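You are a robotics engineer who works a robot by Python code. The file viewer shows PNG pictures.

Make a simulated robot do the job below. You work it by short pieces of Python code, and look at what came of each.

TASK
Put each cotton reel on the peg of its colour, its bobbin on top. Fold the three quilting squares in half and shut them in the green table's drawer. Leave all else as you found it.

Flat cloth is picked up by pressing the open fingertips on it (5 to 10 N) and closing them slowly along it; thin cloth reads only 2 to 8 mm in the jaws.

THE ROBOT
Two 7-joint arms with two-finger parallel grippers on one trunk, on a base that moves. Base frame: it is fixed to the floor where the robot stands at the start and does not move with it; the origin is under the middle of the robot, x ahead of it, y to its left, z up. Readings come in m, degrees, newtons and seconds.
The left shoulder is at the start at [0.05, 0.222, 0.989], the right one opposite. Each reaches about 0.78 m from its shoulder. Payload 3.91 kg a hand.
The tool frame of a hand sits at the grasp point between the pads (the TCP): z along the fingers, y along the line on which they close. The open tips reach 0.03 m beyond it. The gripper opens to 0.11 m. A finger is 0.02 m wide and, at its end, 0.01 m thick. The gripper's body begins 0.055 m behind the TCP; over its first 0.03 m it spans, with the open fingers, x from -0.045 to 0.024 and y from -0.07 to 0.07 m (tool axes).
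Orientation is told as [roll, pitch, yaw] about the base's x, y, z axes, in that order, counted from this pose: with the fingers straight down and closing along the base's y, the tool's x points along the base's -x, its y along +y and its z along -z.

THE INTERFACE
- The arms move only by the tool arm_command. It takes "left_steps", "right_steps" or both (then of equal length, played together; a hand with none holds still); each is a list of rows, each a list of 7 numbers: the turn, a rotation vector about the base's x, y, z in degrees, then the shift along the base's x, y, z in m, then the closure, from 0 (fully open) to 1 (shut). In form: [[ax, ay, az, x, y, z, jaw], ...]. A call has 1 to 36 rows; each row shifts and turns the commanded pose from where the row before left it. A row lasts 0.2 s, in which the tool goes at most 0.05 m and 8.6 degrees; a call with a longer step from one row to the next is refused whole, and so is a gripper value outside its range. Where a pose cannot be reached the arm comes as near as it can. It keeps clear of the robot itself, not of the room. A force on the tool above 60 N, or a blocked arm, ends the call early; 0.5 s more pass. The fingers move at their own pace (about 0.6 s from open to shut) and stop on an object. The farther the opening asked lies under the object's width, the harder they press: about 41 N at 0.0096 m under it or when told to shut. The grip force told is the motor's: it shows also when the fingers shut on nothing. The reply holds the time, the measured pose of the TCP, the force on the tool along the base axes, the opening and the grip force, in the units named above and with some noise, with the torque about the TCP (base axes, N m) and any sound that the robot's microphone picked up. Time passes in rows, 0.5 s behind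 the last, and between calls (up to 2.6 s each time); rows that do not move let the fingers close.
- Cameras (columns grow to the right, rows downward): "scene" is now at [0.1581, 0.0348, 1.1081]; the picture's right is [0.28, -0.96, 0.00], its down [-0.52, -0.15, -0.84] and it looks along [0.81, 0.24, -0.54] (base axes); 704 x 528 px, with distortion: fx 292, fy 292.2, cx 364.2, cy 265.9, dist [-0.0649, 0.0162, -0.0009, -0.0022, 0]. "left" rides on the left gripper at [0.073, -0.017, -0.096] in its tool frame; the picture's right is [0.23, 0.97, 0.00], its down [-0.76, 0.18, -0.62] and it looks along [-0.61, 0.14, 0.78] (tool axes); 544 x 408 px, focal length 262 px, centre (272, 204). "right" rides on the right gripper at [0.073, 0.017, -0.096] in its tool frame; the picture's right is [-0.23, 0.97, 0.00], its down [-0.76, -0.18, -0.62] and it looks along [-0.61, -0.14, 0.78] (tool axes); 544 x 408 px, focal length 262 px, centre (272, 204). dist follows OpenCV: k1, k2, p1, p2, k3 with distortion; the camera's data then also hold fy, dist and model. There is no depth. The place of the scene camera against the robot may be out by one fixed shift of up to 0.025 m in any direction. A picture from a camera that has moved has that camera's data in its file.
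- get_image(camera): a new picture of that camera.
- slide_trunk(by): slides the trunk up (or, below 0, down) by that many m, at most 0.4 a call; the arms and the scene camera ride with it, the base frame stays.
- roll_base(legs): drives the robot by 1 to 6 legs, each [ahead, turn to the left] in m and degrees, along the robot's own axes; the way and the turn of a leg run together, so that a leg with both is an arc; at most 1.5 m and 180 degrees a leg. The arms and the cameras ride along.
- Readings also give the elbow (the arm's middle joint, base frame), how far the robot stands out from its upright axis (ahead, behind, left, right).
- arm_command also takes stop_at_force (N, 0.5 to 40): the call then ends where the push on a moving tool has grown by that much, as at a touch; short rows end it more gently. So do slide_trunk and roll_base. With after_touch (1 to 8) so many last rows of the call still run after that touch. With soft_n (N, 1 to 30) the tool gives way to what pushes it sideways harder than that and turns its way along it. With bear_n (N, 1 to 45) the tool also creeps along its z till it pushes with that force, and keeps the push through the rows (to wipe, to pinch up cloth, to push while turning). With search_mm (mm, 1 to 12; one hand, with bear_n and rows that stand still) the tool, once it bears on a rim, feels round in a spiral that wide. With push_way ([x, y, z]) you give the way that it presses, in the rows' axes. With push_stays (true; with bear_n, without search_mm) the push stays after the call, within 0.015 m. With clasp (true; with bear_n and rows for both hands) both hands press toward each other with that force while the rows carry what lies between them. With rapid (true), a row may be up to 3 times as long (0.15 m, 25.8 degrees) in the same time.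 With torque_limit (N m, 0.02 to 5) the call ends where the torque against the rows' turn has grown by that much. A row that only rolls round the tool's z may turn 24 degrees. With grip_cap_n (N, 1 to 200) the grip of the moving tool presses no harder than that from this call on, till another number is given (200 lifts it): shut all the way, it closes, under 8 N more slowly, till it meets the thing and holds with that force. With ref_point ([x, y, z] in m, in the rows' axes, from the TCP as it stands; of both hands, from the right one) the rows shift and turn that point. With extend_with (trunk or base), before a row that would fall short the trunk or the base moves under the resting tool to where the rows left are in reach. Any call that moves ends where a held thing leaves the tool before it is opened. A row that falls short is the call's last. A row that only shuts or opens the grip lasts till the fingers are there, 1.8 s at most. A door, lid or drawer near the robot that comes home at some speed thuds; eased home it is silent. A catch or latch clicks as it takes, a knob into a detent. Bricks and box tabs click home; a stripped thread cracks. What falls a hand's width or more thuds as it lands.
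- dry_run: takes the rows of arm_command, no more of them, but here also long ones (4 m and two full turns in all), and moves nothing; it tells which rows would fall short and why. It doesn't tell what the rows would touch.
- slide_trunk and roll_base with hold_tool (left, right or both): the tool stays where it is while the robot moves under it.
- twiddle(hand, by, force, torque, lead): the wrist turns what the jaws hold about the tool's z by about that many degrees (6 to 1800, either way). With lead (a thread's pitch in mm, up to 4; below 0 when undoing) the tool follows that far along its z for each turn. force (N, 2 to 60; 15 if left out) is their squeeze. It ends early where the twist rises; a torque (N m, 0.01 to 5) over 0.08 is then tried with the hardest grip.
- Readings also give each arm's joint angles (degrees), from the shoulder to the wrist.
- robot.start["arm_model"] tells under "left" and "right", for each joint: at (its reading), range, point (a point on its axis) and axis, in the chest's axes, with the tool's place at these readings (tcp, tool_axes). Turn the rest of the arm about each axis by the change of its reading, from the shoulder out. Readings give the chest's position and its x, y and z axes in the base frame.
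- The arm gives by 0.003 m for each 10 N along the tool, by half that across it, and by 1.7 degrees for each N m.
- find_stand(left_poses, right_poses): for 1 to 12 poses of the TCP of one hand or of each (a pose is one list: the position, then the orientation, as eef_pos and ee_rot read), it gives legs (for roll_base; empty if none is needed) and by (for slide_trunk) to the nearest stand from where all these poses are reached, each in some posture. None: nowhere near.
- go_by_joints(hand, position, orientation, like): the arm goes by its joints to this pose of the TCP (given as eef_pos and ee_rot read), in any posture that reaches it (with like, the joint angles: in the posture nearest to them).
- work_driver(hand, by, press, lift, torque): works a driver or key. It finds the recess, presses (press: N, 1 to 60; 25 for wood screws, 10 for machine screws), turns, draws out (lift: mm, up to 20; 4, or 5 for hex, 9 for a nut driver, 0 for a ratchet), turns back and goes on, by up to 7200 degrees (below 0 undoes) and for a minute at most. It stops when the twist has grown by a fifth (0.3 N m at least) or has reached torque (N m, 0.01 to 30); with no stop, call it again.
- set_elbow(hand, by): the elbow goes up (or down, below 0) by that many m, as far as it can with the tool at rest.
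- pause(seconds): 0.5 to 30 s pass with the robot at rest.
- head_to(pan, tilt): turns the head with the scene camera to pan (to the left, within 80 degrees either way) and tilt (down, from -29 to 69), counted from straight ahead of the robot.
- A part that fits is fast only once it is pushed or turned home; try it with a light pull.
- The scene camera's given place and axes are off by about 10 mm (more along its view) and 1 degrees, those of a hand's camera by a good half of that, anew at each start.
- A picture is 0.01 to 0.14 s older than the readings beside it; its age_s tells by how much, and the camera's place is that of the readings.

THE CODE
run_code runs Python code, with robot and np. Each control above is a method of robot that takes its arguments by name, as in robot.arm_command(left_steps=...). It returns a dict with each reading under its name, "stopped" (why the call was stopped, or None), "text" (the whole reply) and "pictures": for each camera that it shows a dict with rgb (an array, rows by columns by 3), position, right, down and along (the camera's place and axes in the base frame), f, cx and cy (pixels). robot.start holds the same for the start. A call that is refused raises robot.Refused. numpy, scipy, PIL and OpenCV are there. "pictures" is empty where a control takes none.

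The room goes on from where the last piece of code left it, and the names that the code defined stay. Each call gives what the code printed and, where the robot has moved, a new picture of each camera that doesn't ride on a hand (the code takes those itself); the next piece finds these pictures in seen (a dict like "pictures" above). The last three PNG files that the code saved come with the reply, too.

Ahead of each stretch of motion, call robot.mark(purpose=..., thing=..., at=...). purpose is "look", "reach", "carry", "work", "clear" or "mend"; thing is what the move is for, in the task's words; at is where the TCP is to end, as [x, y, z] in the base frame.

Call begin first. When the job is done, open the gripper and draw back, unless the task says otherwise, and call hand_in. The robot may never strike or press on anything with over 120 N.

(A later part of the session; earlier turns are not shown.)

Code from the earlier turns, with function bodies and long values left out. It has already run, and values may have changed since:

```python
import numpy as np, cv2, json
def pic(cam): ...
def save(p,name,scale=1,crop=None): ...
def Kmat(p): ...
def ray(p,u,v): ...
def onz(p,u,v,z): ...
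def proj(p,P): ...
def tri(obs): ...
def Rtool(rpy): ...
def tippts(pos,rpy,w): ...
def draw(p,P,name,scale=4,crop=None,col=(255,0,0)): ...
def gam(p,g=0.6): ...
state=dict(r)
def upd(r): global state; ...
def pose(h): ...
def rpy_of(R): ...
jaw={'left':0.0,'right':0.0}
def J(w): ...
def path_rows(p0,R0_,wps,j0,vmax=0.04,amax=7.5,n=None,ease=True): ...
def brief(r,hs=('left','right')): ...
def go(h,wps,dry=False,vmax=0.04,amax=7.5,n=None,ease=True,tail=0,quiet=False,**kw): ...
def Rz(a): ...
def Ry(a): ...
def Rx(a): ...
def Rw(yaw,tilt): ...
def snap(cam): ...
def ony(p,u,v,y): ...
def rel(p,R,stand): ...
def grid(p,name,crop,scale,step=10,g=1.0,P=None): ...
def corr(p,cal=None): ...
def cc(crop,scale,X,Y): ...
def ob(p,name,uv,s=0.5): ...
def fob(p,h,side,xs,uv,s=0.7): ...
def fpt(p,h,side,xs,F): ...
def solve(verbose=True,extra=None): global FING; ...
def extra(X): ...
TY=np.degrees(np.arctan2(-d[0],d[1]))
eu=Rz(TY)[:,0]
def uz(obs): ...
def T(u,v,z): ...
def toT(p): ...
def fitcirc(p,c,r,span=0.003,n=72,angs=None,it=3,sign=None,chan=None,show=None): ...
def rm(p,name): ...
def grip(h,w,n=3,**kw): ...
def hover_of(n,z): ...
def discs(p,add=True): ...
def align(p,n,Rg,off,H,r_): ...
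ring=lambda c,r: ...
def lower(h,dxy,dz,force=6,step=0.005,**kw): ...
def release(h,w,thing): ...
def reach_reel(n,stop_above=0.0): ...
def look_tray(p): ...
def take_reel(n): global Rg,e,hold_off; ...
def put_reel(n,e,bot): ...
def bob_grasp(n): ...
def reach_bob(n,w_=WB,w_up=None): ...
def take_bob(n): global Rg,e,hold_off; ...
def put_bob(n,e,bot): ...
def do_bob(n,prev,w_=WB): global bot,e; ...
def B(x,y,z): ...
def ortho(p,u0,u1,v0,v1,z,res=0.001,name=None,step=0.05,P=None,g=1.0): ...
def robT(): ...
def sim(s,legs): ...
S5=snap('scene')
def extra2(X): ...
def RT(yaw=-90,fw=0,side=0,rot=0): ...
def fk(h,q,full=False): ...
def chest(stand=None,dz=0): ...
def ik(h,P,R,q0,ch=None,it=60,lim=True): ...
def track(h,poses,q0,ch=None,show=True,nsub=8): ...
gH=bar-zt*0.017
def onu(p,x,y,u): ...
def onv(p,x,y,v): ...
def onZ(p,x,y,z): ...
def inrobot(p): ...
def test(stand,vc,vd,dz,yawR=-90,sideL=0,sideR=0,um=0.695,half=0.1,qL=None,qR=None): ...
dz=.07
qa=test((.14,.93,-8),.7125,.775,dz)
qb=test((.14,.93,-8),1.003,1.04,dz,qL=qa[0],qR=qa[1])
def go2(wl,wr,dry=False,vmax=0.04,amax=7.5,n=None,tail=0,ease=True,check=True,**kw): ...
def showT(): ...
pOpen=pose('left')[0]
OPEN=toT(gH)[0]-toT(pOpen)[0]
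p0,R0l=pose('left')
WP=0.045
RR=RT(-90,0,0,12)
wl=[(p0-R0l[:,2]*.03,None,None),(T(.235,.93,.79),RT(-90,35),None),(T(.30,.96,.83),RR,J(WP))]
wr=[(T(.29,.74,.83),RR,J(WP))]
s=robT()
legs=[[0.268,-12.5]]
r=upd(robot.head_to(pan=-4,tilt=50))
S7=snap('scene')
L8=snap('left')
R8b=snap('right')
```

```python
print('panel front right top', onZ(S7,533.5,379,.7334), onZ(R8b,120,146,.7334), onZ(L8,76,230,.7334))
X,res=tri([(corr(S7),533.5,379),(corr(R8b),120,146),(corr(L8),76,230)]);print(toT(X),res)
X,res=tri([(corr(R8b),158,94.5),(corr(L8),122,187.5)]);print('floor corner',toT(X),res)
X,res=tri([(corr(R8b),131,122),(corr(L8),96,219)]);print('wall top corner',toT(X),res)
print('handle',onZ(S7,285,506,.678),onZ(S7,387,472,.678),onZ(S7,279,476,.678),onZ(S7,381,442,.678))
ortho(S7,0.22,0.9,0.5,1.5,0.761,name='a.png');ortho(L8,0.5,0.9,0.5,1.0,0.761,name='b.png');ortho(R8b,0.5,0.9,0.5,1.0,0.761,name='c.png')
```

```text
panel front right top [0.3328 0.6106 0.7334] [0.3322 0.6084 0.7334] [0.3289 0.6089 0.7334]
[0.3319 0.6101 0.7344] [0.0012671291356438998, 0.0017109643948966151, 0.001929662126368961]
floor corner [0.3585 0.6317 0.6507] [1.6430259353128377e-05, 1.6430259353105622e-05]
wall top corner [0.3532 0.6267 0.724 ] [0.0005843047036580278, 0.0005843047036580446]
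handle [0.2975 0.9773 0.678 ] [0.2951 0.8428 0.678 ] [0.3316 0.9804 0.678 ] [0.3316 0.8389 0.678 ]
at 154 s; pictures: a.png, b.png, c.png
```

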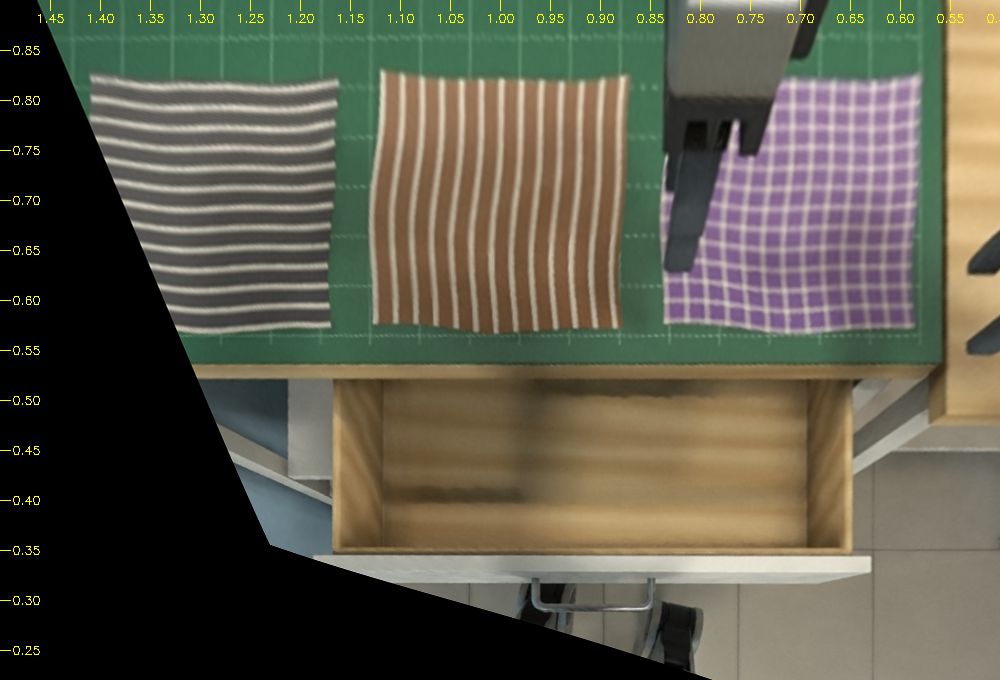

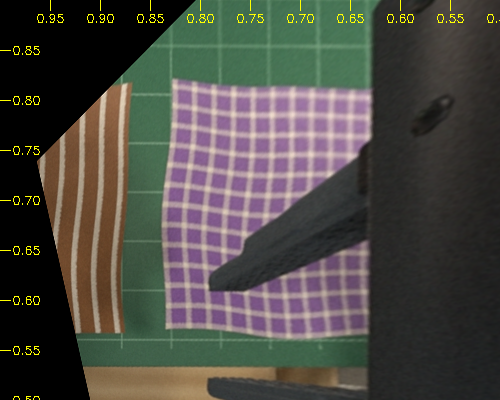

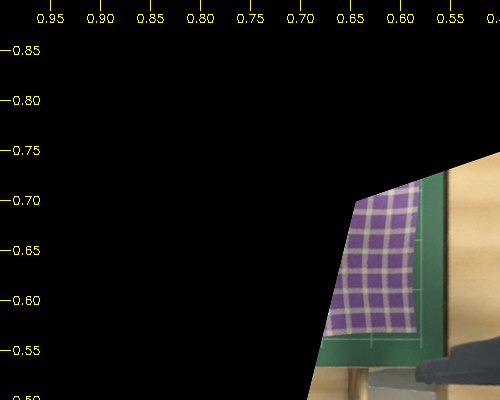

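```python
robot.mark(purpose="mend",thing="clear of the open drawer",at=[float(x) for x in pose('left')[0]-Rz(TY-12.3)[:,0]*.015])
r=upd(robot.roll_base(legs=[[-0.015,0]]));brief(r,());print(robT())
RV=RT(-90)
pl=(0.6945,0.816);pr=(0.693,0.609)
robot.mark(purpose="reach",thing="purple quilting square",at=[float(x) for x in T(*pl,.791)])
go2([(T(pl[0]-.02,pl[1],.85),RV,None),(T(*pl,.825),None,None),(T(*pl,.803),None,None)],[(T(pr[0]-.02,pr[1],.85),RV,None),(T(*pr,.825),None,None),(T(*pr,.803),None,None)],tail=1)
L9=snap('left');R9b=snap('right');S8=snap('scene')
a=ortho(L9,0.53,0.87,0.56,0.94,0.7615,name='a.png',P=[pl,pr],res=.0005);b=ortho(R9b,0.53,0.87,0.5,0.8,0.7615,name='b.png',P=[pl,pr],res=.0005)
```

```text
t 154.2 stopped None
[  0.1256   0.9254 -12.3184]
t 156.4 stopped None
left [0.5565, 0.9165, 0.8021] [-0.1, 0.0, -80.6] F [0.6, 0.7, 1.6] w 0.0454 0.1 q [79.5, -5.4, -80.9, 32.6, 76.0, -86.7, -39.9] el [0.327, 1.089, 1.014]
right [0.5884, 0.7114, 0.802] [-0.1, 0.0, -80.6] F [1.6, 0.0, 0.0] w 0.0454 0.1 q [83.2, 10.4, -91.8, 28.0, -90.4, 82.8, -84.8] el [0.307, 0.659, 1.029]
  > left joints allow a turn about the tool's z of: [130.0, -210.0]
  > right joints allow a turn about the tool's z of: [250.0, -80.0]
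  T left [0.696  0.8157 0.8021] elbow [0.497 1.023 1.014]
  T right [0.6946 0.6081 0.802 ] elbow [0.408 0.601 1.029]
at 156 s; pictures: scene, a.png, b.png
```

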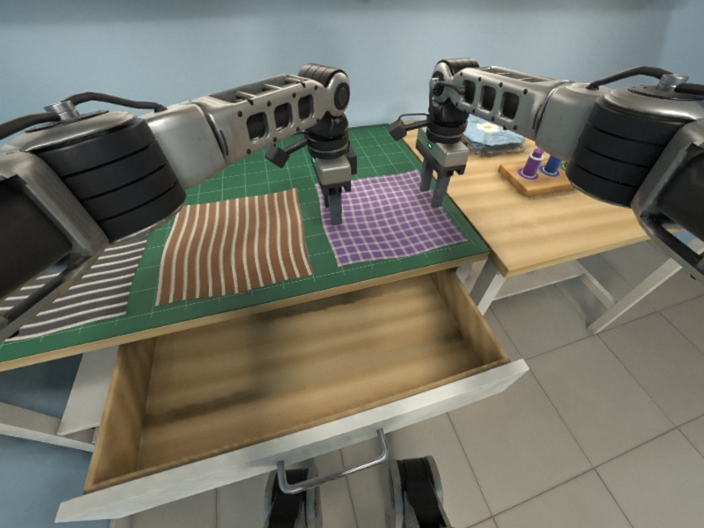

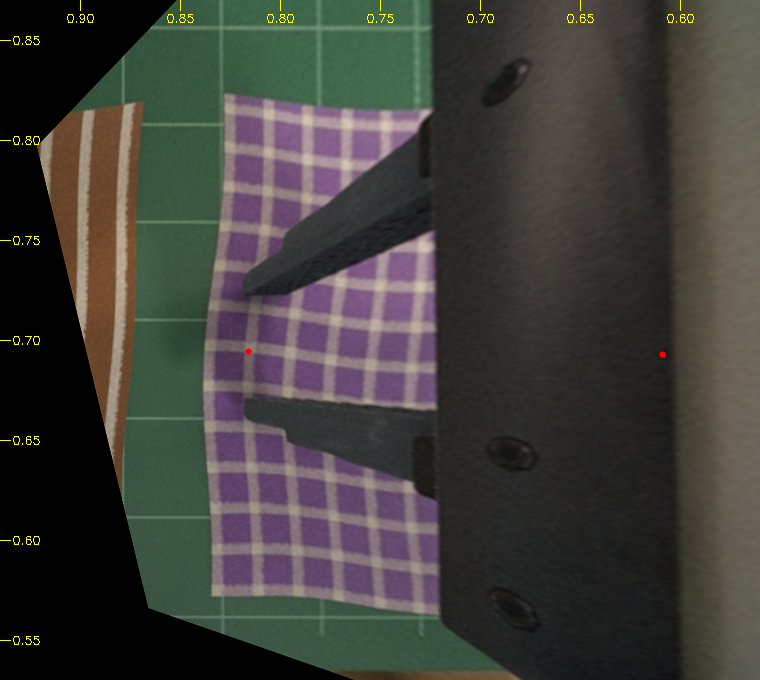

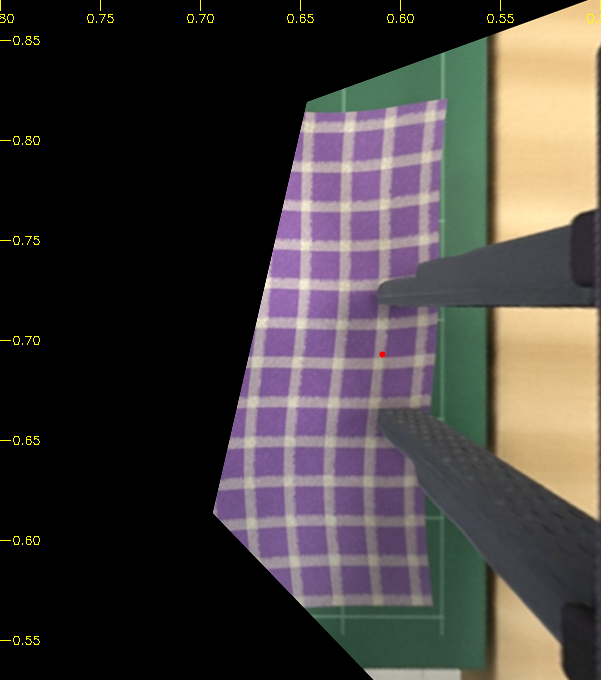

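```python
def pinch(dl=(0,0),dr=(0,0),w0=WP,bear=7,drop=0.006,**kw):
    def rows(d):
        s=T(d[0],d[1],-drop)
        R=[[0,0,0,*map(float,s),J(w0)]]+[[0]*6+[J(w0)]]*5
        for w in np.arange(w0-.005,0.0125,-.005): R.append([0]*6+[J(w)])
        return R+[[0]*6+[1.0]]*2
    r=upd(robot.arm_command(left_steps=rows(dl),right_steps=rows(dr),bear_n=bear,**kw));jaw['left']=jaw['right']=1.0;brief(r);showT();return r
robot.mark(purpose="work",thing="purple quilting square",at=[float(x) for x in T(*pl,.791)])
r=pinch(dr=(-.002,0))
L10=snap('left');R10b=snap('right');save(L10,'a.png',2);save(R10b,'b.png',2)
```

```text
t 160.7 stopped None
left [0.556, 0.9164, 0.791] [0.1, 0.0, -80.8] F [0.5, 2.4, 7.7] w 0.0 32.4 q [78.4, -6.2, -80.9, 31.0, 75.2, -85.4, -40.8] el [0.325, 1.085, 1.008]
right [0.586, 0.712, 0.7911] [0.1, -0.3, -80.9] F [-0.2, -2.2, 6.7] w 0.0019 40.7 q [82.1, 10.7, -92.1, 28.7, -90.9, 81.5, -83.9] el [0.306, 0.658, 1.023]
  > left joints allow a turn about the tool's z of: [130.0, -210.0]
  > right joints allow a turn about the tool's z of: [250.0, -80.0]
  T left [0.6954 0.8156 0.791 ] elbow [0.494 1.019 1.008]
  T right [0.6924 0.6091 0.7911] elbow [0.407 0.601 1.023]
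at 161 s; pictures: scene, a.png, b.png
```

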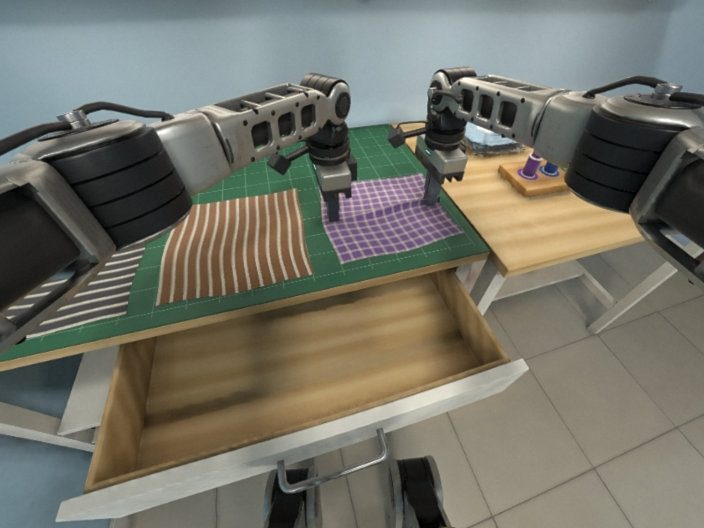

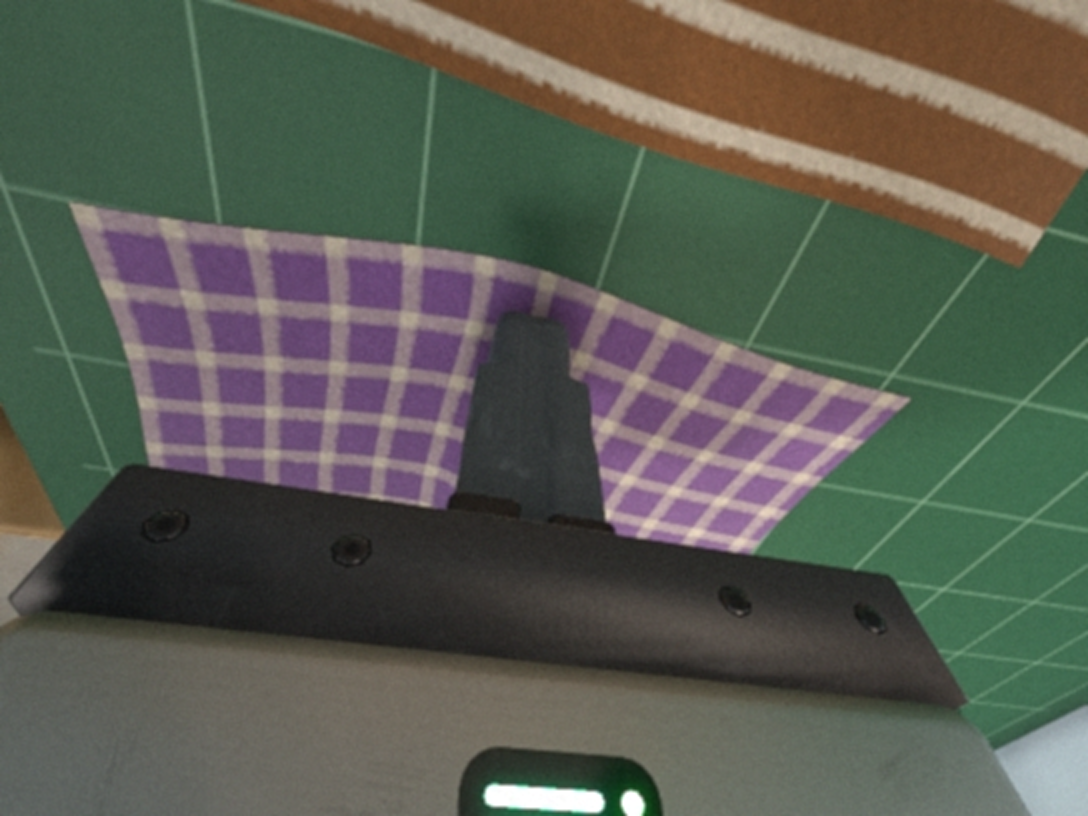

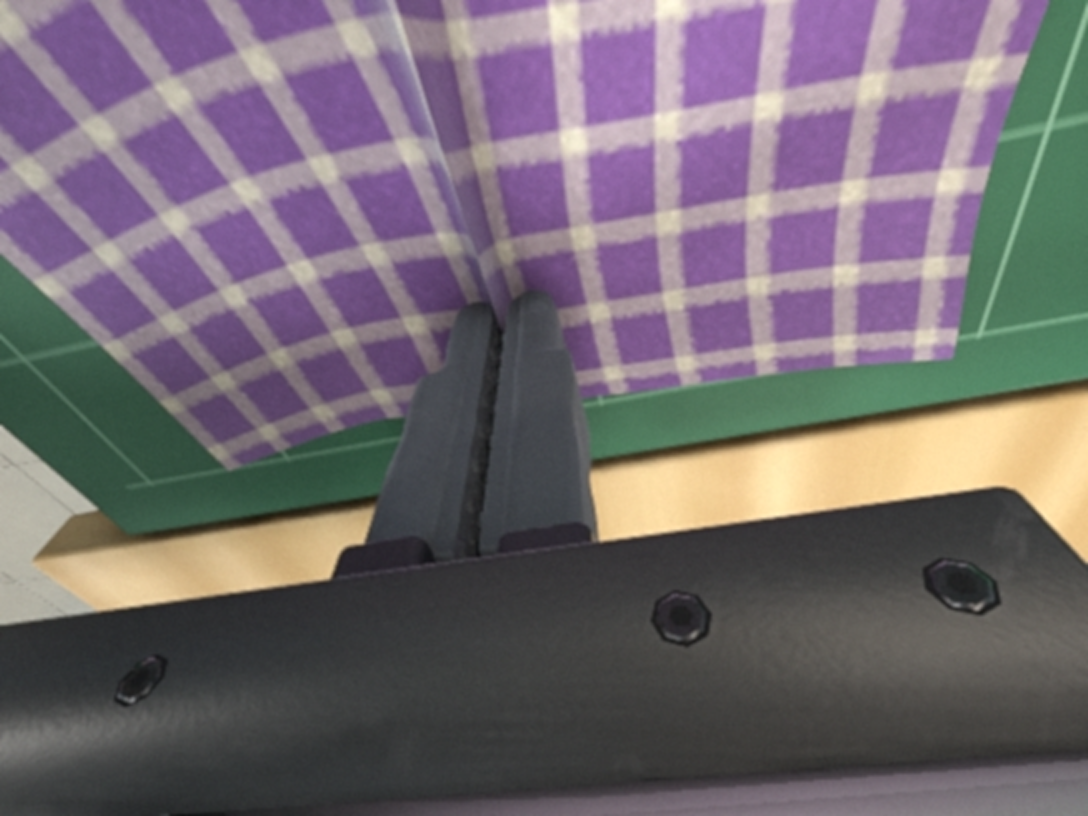

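```python
S9=snap('scene')
ortho(L10,0.53,0.87,0.66,0.90,0.7615,name='a.png',P=[pl,pr],res=.0005);ortho(R10b,0.53,0.87,0.54,0.72,0.7615,name='b.png',P=[pl,pr],res=.0005);grid(S9,'c.png',(300,160,480,280),6,step=20)
```

```text
at 161 s; pictures: a.png, b.png, c.png
```

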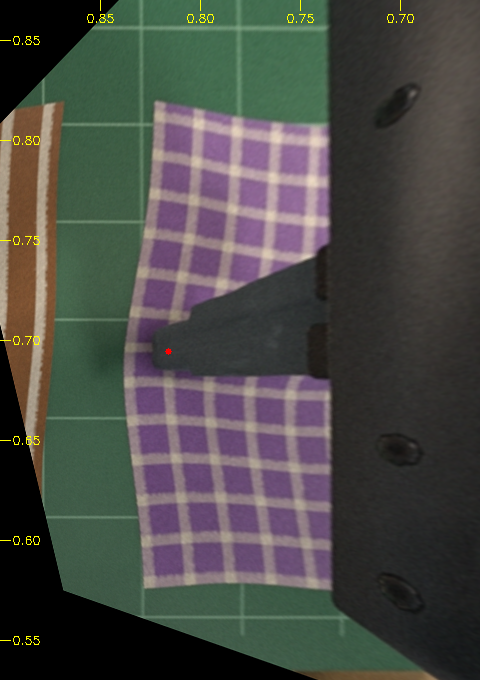

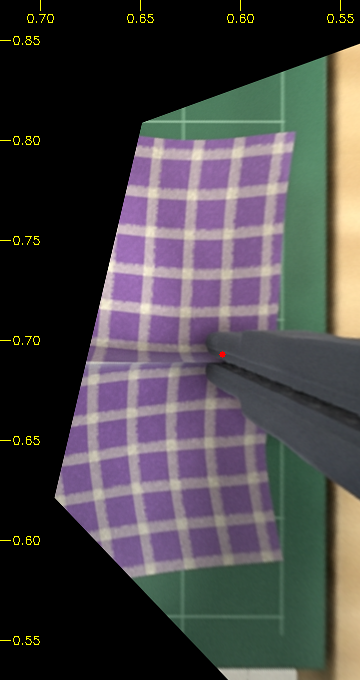

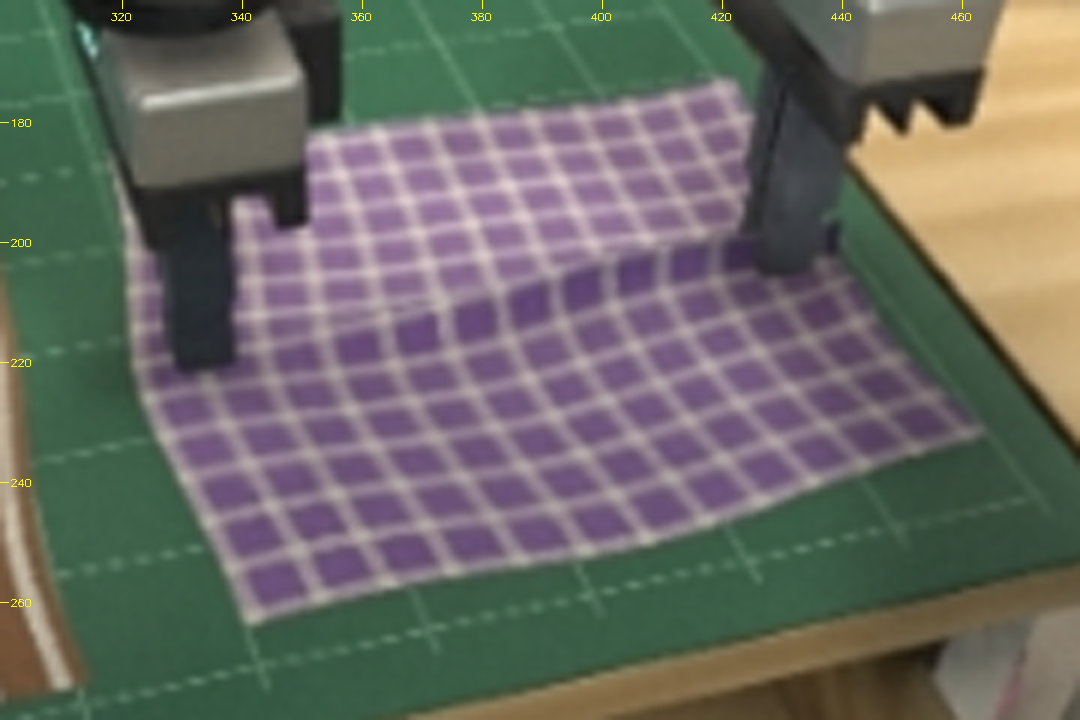

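```python
robot.mark(purpose="mend",thing="purple quilting square",at=[float(x) for x in T(.695,.81,.791)])
pL,_=pose('left');pR,_=pose('right')
a=[[0,0,0,0,0,.010,1.0],[0,0,0,*map(float,T(0,-.004,.008)),J(.03)],[0,0,0,0,0,0,J(.05)],[0,0,0,0,0,0,J(.05)]]
b=[[0,0,0,0,0,.003,1.0],[0,0,0,0,0,.008,1.0],[0,0,0,0,0,.006,1.0],[0,0,0,0,0,0,1.0]]
r=upd(robot.arm_command(left_steps=a,right_steps=b));jaw['left']=J(.05);brief(r);showT()
S10=snap('scene');L11=snap('left')
save(L11,'a.png',2);grid(S10,'c.png',(300,160,480,280),6,step=20);ortho(L11,0.53,0.87,0.66,0.90,0.7615,name='b.png',P=[pl,pr],res=.0005)
```

```text
t 162.1 stopped None
left [0.5569, 0.9124, 0.8057] [0.1, 0.1, -80.8] F [0.1, 1.0, 1.7] w 0.0502 0.0 q [79.8, -6.4, -80.2, 31.5, 75.2, -87.1, -40.2] el [0.326, 1.084, 1.016]
right [0.5859, 0.7112, 0.8034] [0.0, -0.3, -80.9] F [2.2, -1.8, -0.9] w 0.0019 41.0 q [83.4, 11.9, -92.0, 31.1, -90.7, 82.8, -82.8] el [0.306, 0.651, 1.03]
  > left joints allow a turn about the tool's z of: [130.0, -210.0]
  > right joints allow a turn about the tool's z of: [250.0, -90.0]
  T left [0.6957 0.8116 0.8057] elbow [0.495 1.018 1.016]
  T right [0.6921 0.6083 0.8034] elbow [0.406 0.594 1.03 ]
at 162 s; pictures: scene, a.png, c.png, b.png
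```

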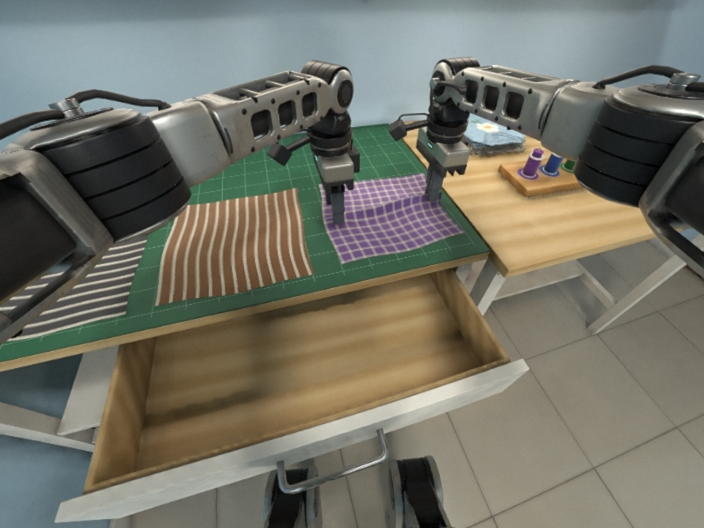

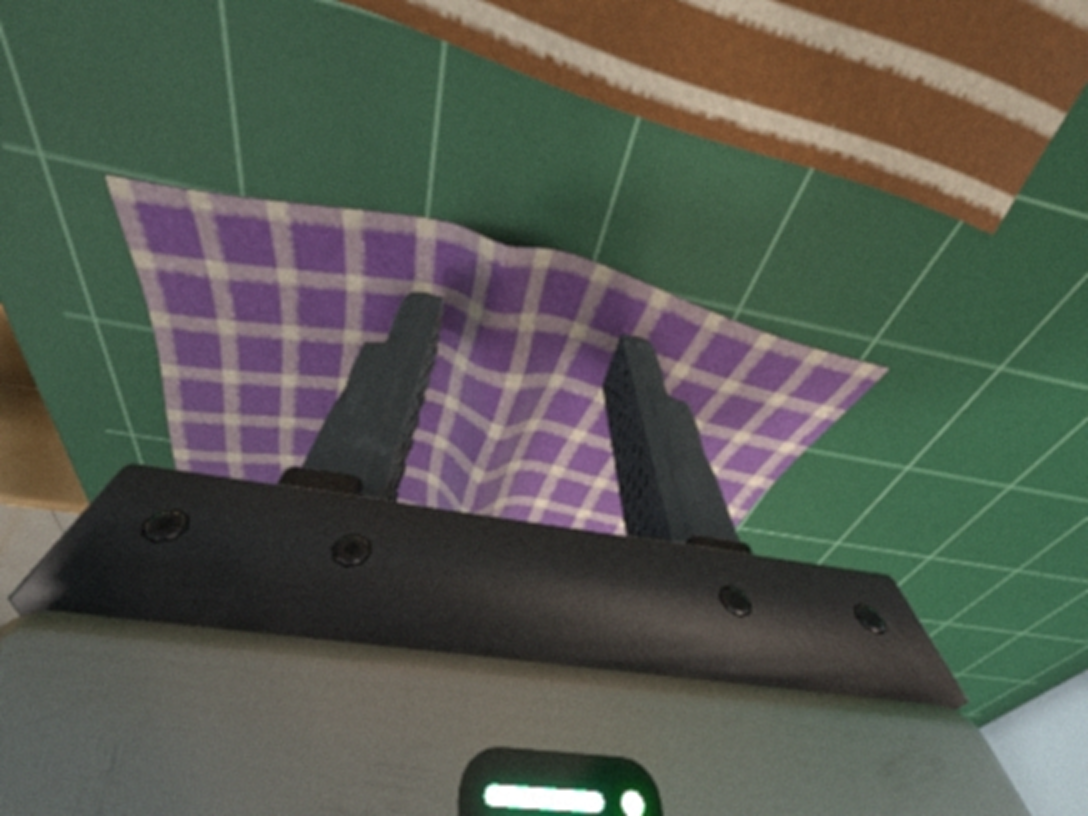

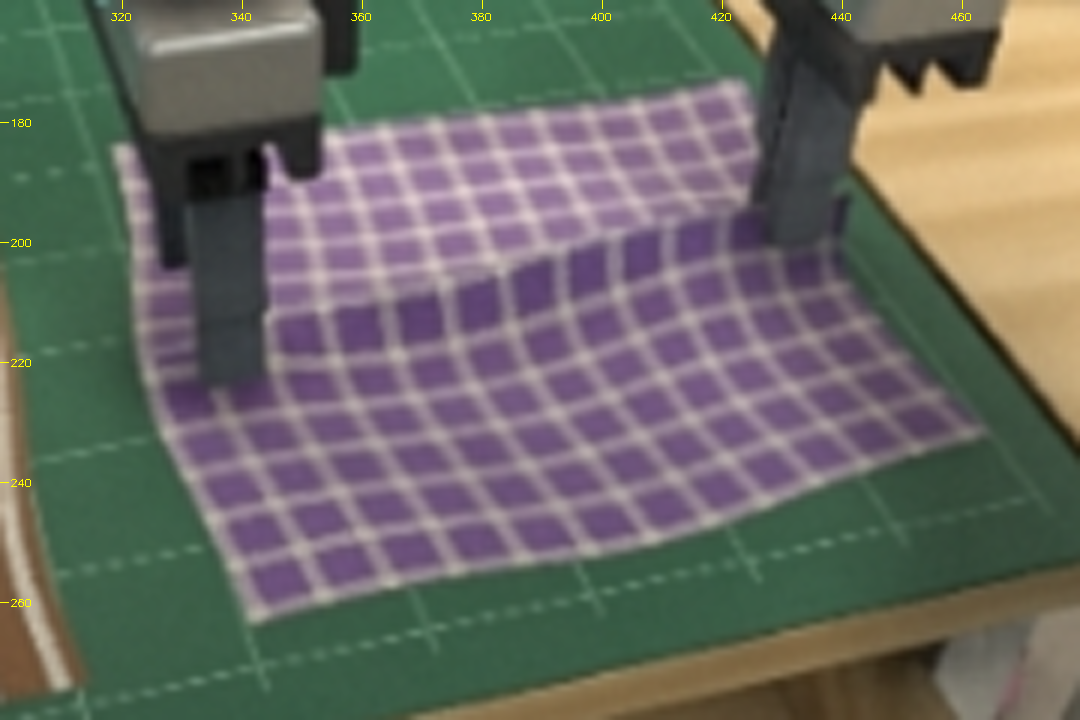

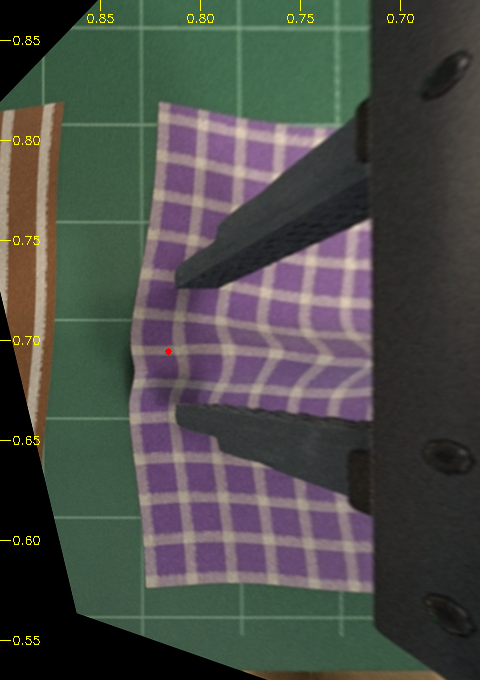

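```python
def pinch1(h,d=(0,0),w0=0.05,bear=8,drop=0.009,wait=5,step=.004,**kw):
    s=T(d[0],d[1],-drop)
    R=[[0,0,0,*map(float,s),J(w0)]]+[[0]*6+[J(w0)]]*wait
    for w in np.arange(w0-step,0.0125,-step): R.append([0]*6+[J(w)])
    R+=[[0]*6+[1.0]]*2
    r=upd(robot.arm_command(**{h+'_steps':R},bear_n=bear,**kw));jaw[h]=1.0;brief(r,(h,));showT();return r
r=pinch1('left',d=(-.001,0))
S10=snap('scene');L11=snap('left')
save(L11,'a.png',2);grid(S10,'c.png',(300,160,480,280),6,step=20);ortho(L11,0.53,0.87,0.66,0.90,0.7615,name='b.png',P=[pl,pr],res=.0005)
```

```text
t 176.5 stopped None
left [0.5562, 0.9118, 0.7919] [-0.3, -0.1, -80.7] F [-0.2, -0.4, 8.2] w 0.0074 13.4 q [78.4, -7.6, -79.5, 28.8, 74.3, -85.8, -41.7] el [0.323, 1.078, 1.009]
  > left joints allow a turn about the tool's z of: [130.0, -210.0]
  T left [0.6949 0.8111 0.7919] elbow [0.491 1.012 1.009]
  T right [0.6914 0.6085 0.8031] elbow [0.406 0.594 1.029]
at 177 s; pictures: scene, a.png, c.png, b.png
```

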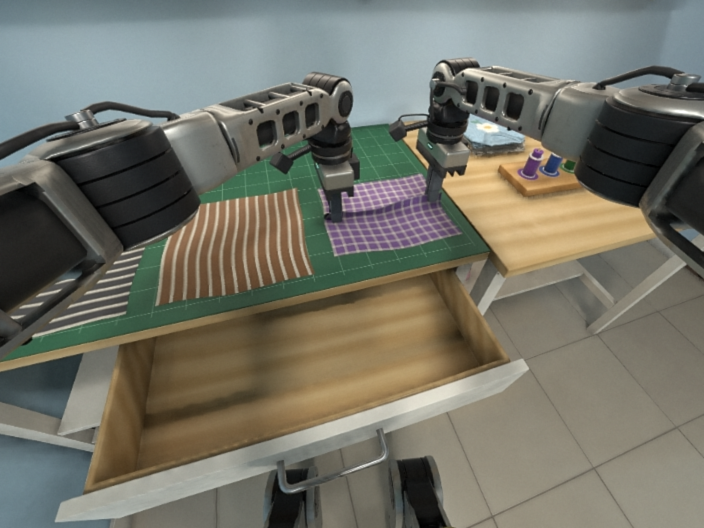

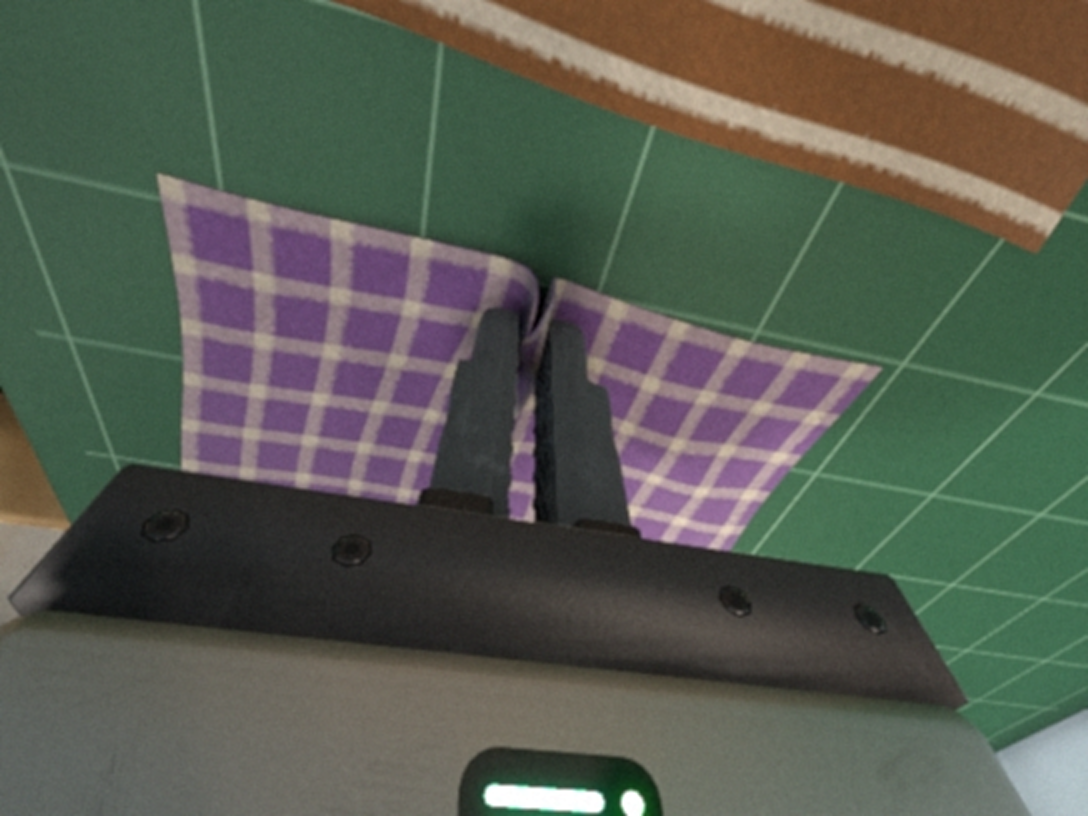

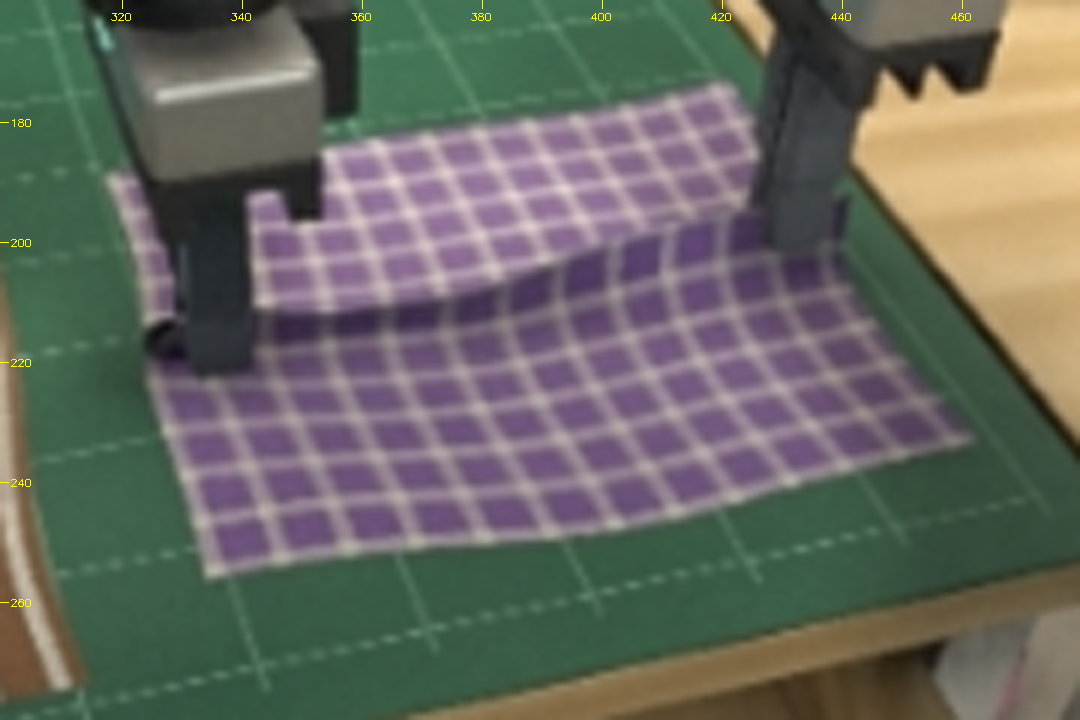

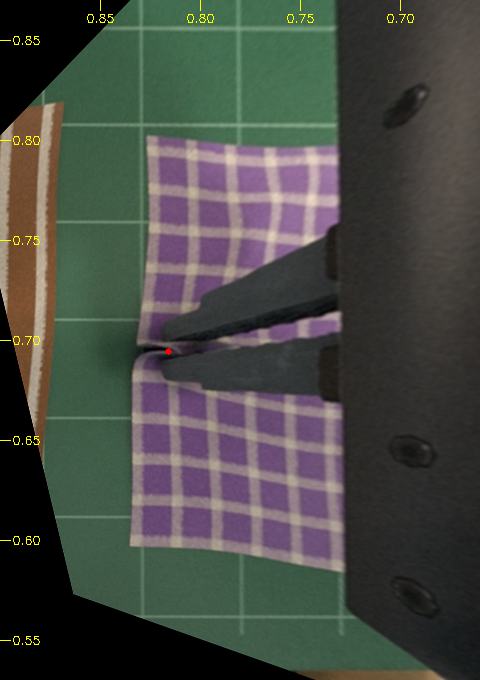

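```python
robot.mark(purpose="work",thing="purple quilting square",at=[float(x) for x in T(.66,.815,.925)])
r=upd(robot.arm_command(left_steps=[[0,0,0,0,0,0,1.0],[0,0,0,0,0,.002,1.0]]));brief(r,('left',))
if r['left_gripper_width']>0.0008:
    go2([(T(.693,.8125,.85),RV,1.0),(T(.68,.814,.90),None,None),(T(.65,.82,.925),None,None)],[(T(.691,.6075,.85),RV,1.0),(T(.68,.609,.90),None,None),(T(.65,.615,.925),None,None)],vmax=.018,tail=2)
    S11=snap('scene');L12=snap('left');R12=snap('right')
    save(L12,'a.png',2);grid(S11,'c.png',(280,110,500,290),5,step=20);save(R12,'b.png',2)
```

```text
t 177.4 stopped None
left [0.5566, 0.9116, 0.7929] [-0.2, -0.2, -80.6] F [2.4, -1.5, 4.7] w 0.0058 7.9 q [78.4, -7.3, -79.5, 29.5, 74.2, -85.9, -41.2] el [0.324, 1.08, 1.009]
  > left joints allow a turn about the tool's z of: [130.0, -210.0]
t 179.8 stopped None
left [0.5103, 0.9147, 0.9223] [-0.1, 0.4, -80.9] F [-0.2, -0.1, 1.1] w 0.0022 40.7 q [87.5, 4.0, -74.4, 58.6, 79.6, -102.1, -24.6] el [0.337, 1.138, 1.057]
right [0.5432, 0.7116, 0.9255] [0.0, 0.3, -80.9] F [-0.1, -1.8, -0.9] w 0.0019 40.8 q [95.0, 25.5, -89.1, 58.7, -87.5, 94.8, -69.0] el [0.285, 0.584, 1.09]
  > left joints allow a turn about the tool's z of: [140.0, -200.0]
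  > right joints allow a turn about the tool's z of: [240.0, -100.0]
  T left [0.6501 0.8213 0.9223] elbow [0.515 1.069 1.057]
  T right [0.65   0.6155 0.9255] elbow [0.375 0.531 1.09 ]
at 180 s; pictures: scene, a.png, c.png, b.png
```

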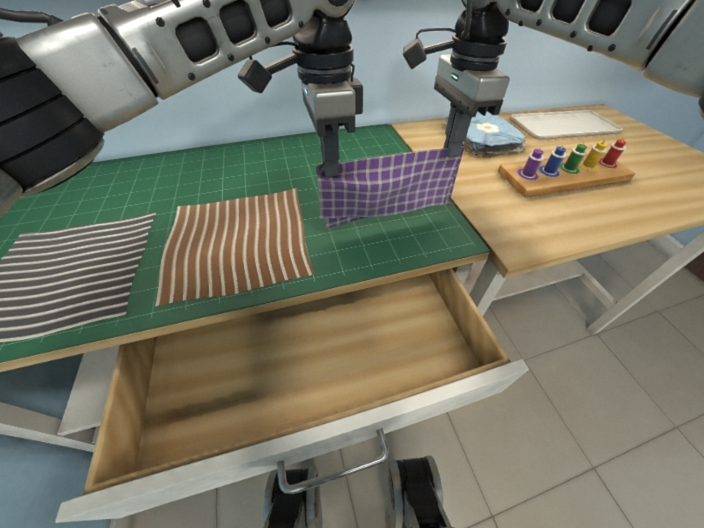

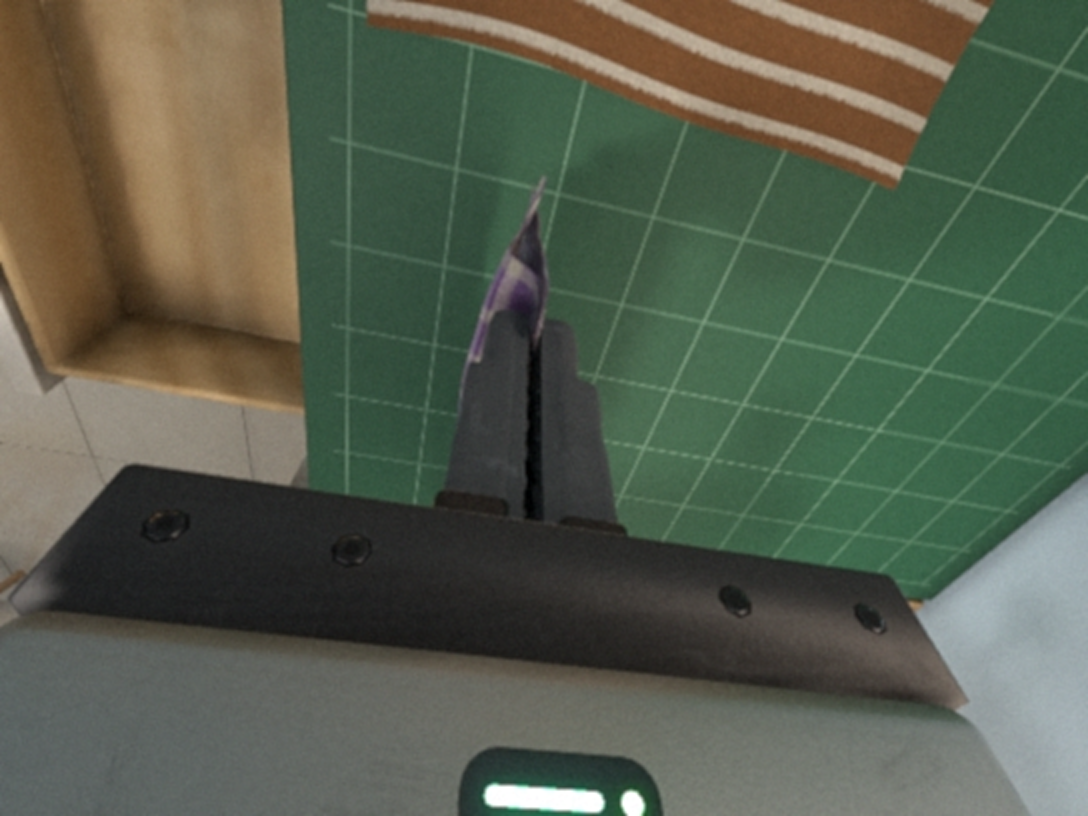

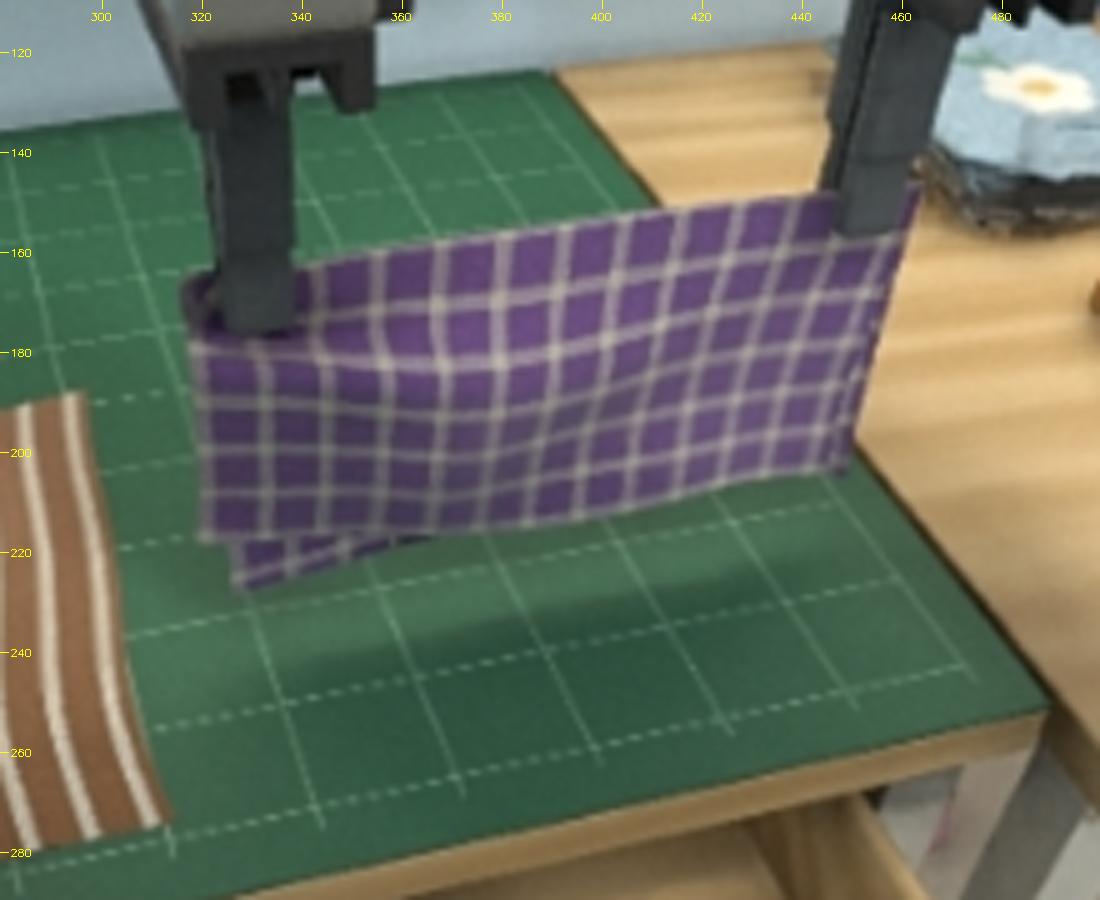

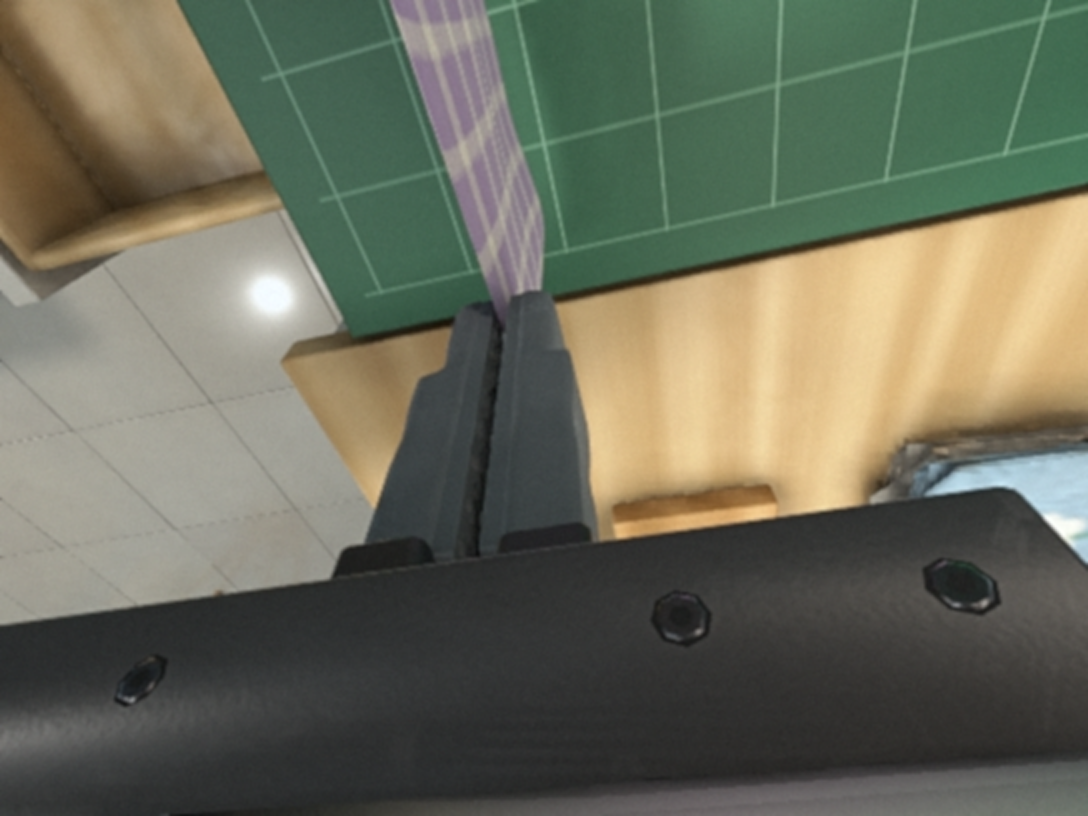

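```python
c=(280,110)
for nm,XY in dict(nearL=(200,542),farL=(235,590),mid=(600,520),R=(848,472),topL=(182,290),topR=(922,182),tipL=(260,336),tipR=(865,236)).items():
    print(nm,onu(S11,*cc(c,5,*XY),.65 if nm[:3]!='tip' else .64))
print(toT(tri([(corr(S11),*cc(c,5,235,590)),(corr(L12),271,88.5)])[0]))
X,res=tri([(corr(R12),58,105.5),(corr(L12),63,157.5)]);print('floor corner',toT(X),res)
print('panel',onZ(S11,529,369,.7334),onZ(L12,22,196,.7334))
X,res=tri([(corr(R8b),158,94.5),(corr(L8),122,187.5),(corr(R12),58,105.5),(corr(L12),63,157.5)]);print('floor corner',toT(X),res)
```

```text
nearL [0.65   0.8486 0.8113]
farL [0.65   0.8382 0.7866]
mid [0.65   0.6975 0.7879]
R [0.65   0.5919 0.7896]
topL [0.65   0.845  0.9076]
topR [0.65   0.5958 0.9109]
tipL [0.64   0.8244 0.8946]
tipR [0.64   0.62   0.8997]
[0.6496 0.8394 0.7866]
floor corner [0.3593 0.6316 0.6516] [0.0014225192699693376, 0.0014225192699692678]
panel [0.3319 0.6106 0.7334] [0.3483 0.6118 0.7334]
floor corner [0.3586 0.6316 0.6509] [0.00023297599594065385, 0.00030024634382097554, 0.0014341587287728984, 0.0014858512155416254]
at 180 s; pictures: none, as the robot has not moved
```

```python
def pair(pts,half,R=None,j=None):
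    return [(T(u,v+half,z),R,j) for u,v,z in pts],[(T(u,v-half,z),R,j) for u,v,z in pts]
def gap(): return toT(pose('left')[0])[1]-toT(pose('right')[0])[1]
half=gap()/2;vd=0.777
robot.mark(purpose="carry",thing="purple quilting square",at=[float(x) for x in T(.39,vd+half,.688)])
go2(*pair([(.55,vd-.01,.922),(.512,vd,.895),(.512,vd,.84),(.514,vd,.80)],half,RV,1.0),vmax=.022,tail=2)
S12=snap('scene');L13=snap('left');save(L13,'a.png',2);grid(S12,'b.png',(280,200,520,380),4,step=20)
```

```text
t 183.1 stopped None
left [0.366, 0.9506, 0.8001] [0.2, -0.3, -81.0] F [1.3, 1.5, 0.6] w 0.0022 41.0 q [76.1, 23.1, -88.3, 104.5, 76.5, -89.3, 3.5] el [0.318, 1.236, 0.997]
right [0.3995, 0.7477, 0.8] [0.0, -0.2, -80.4] F [-1.3, -1.5, 0.4] w 0.0019 40.6 q [83.5, 41.8, -95.7, 103.7, -97.3, 81.5, -40.0] el [0.239, 0.513, 1.036]
  > left joints allow a turn about the tool's z of: [170.0, -180.0]
  > right joints allow a turn about the tool's z of: [210.0, -130.0]
  T left [0.5134 0.8798 0.8001] elbow [0.512 1.169 0.997]
  T right [0.514  0.6742 0.8   ] elbow [0.318 0.468 1.036]
at 183 s; pictures: scene, a.png, b.png
```

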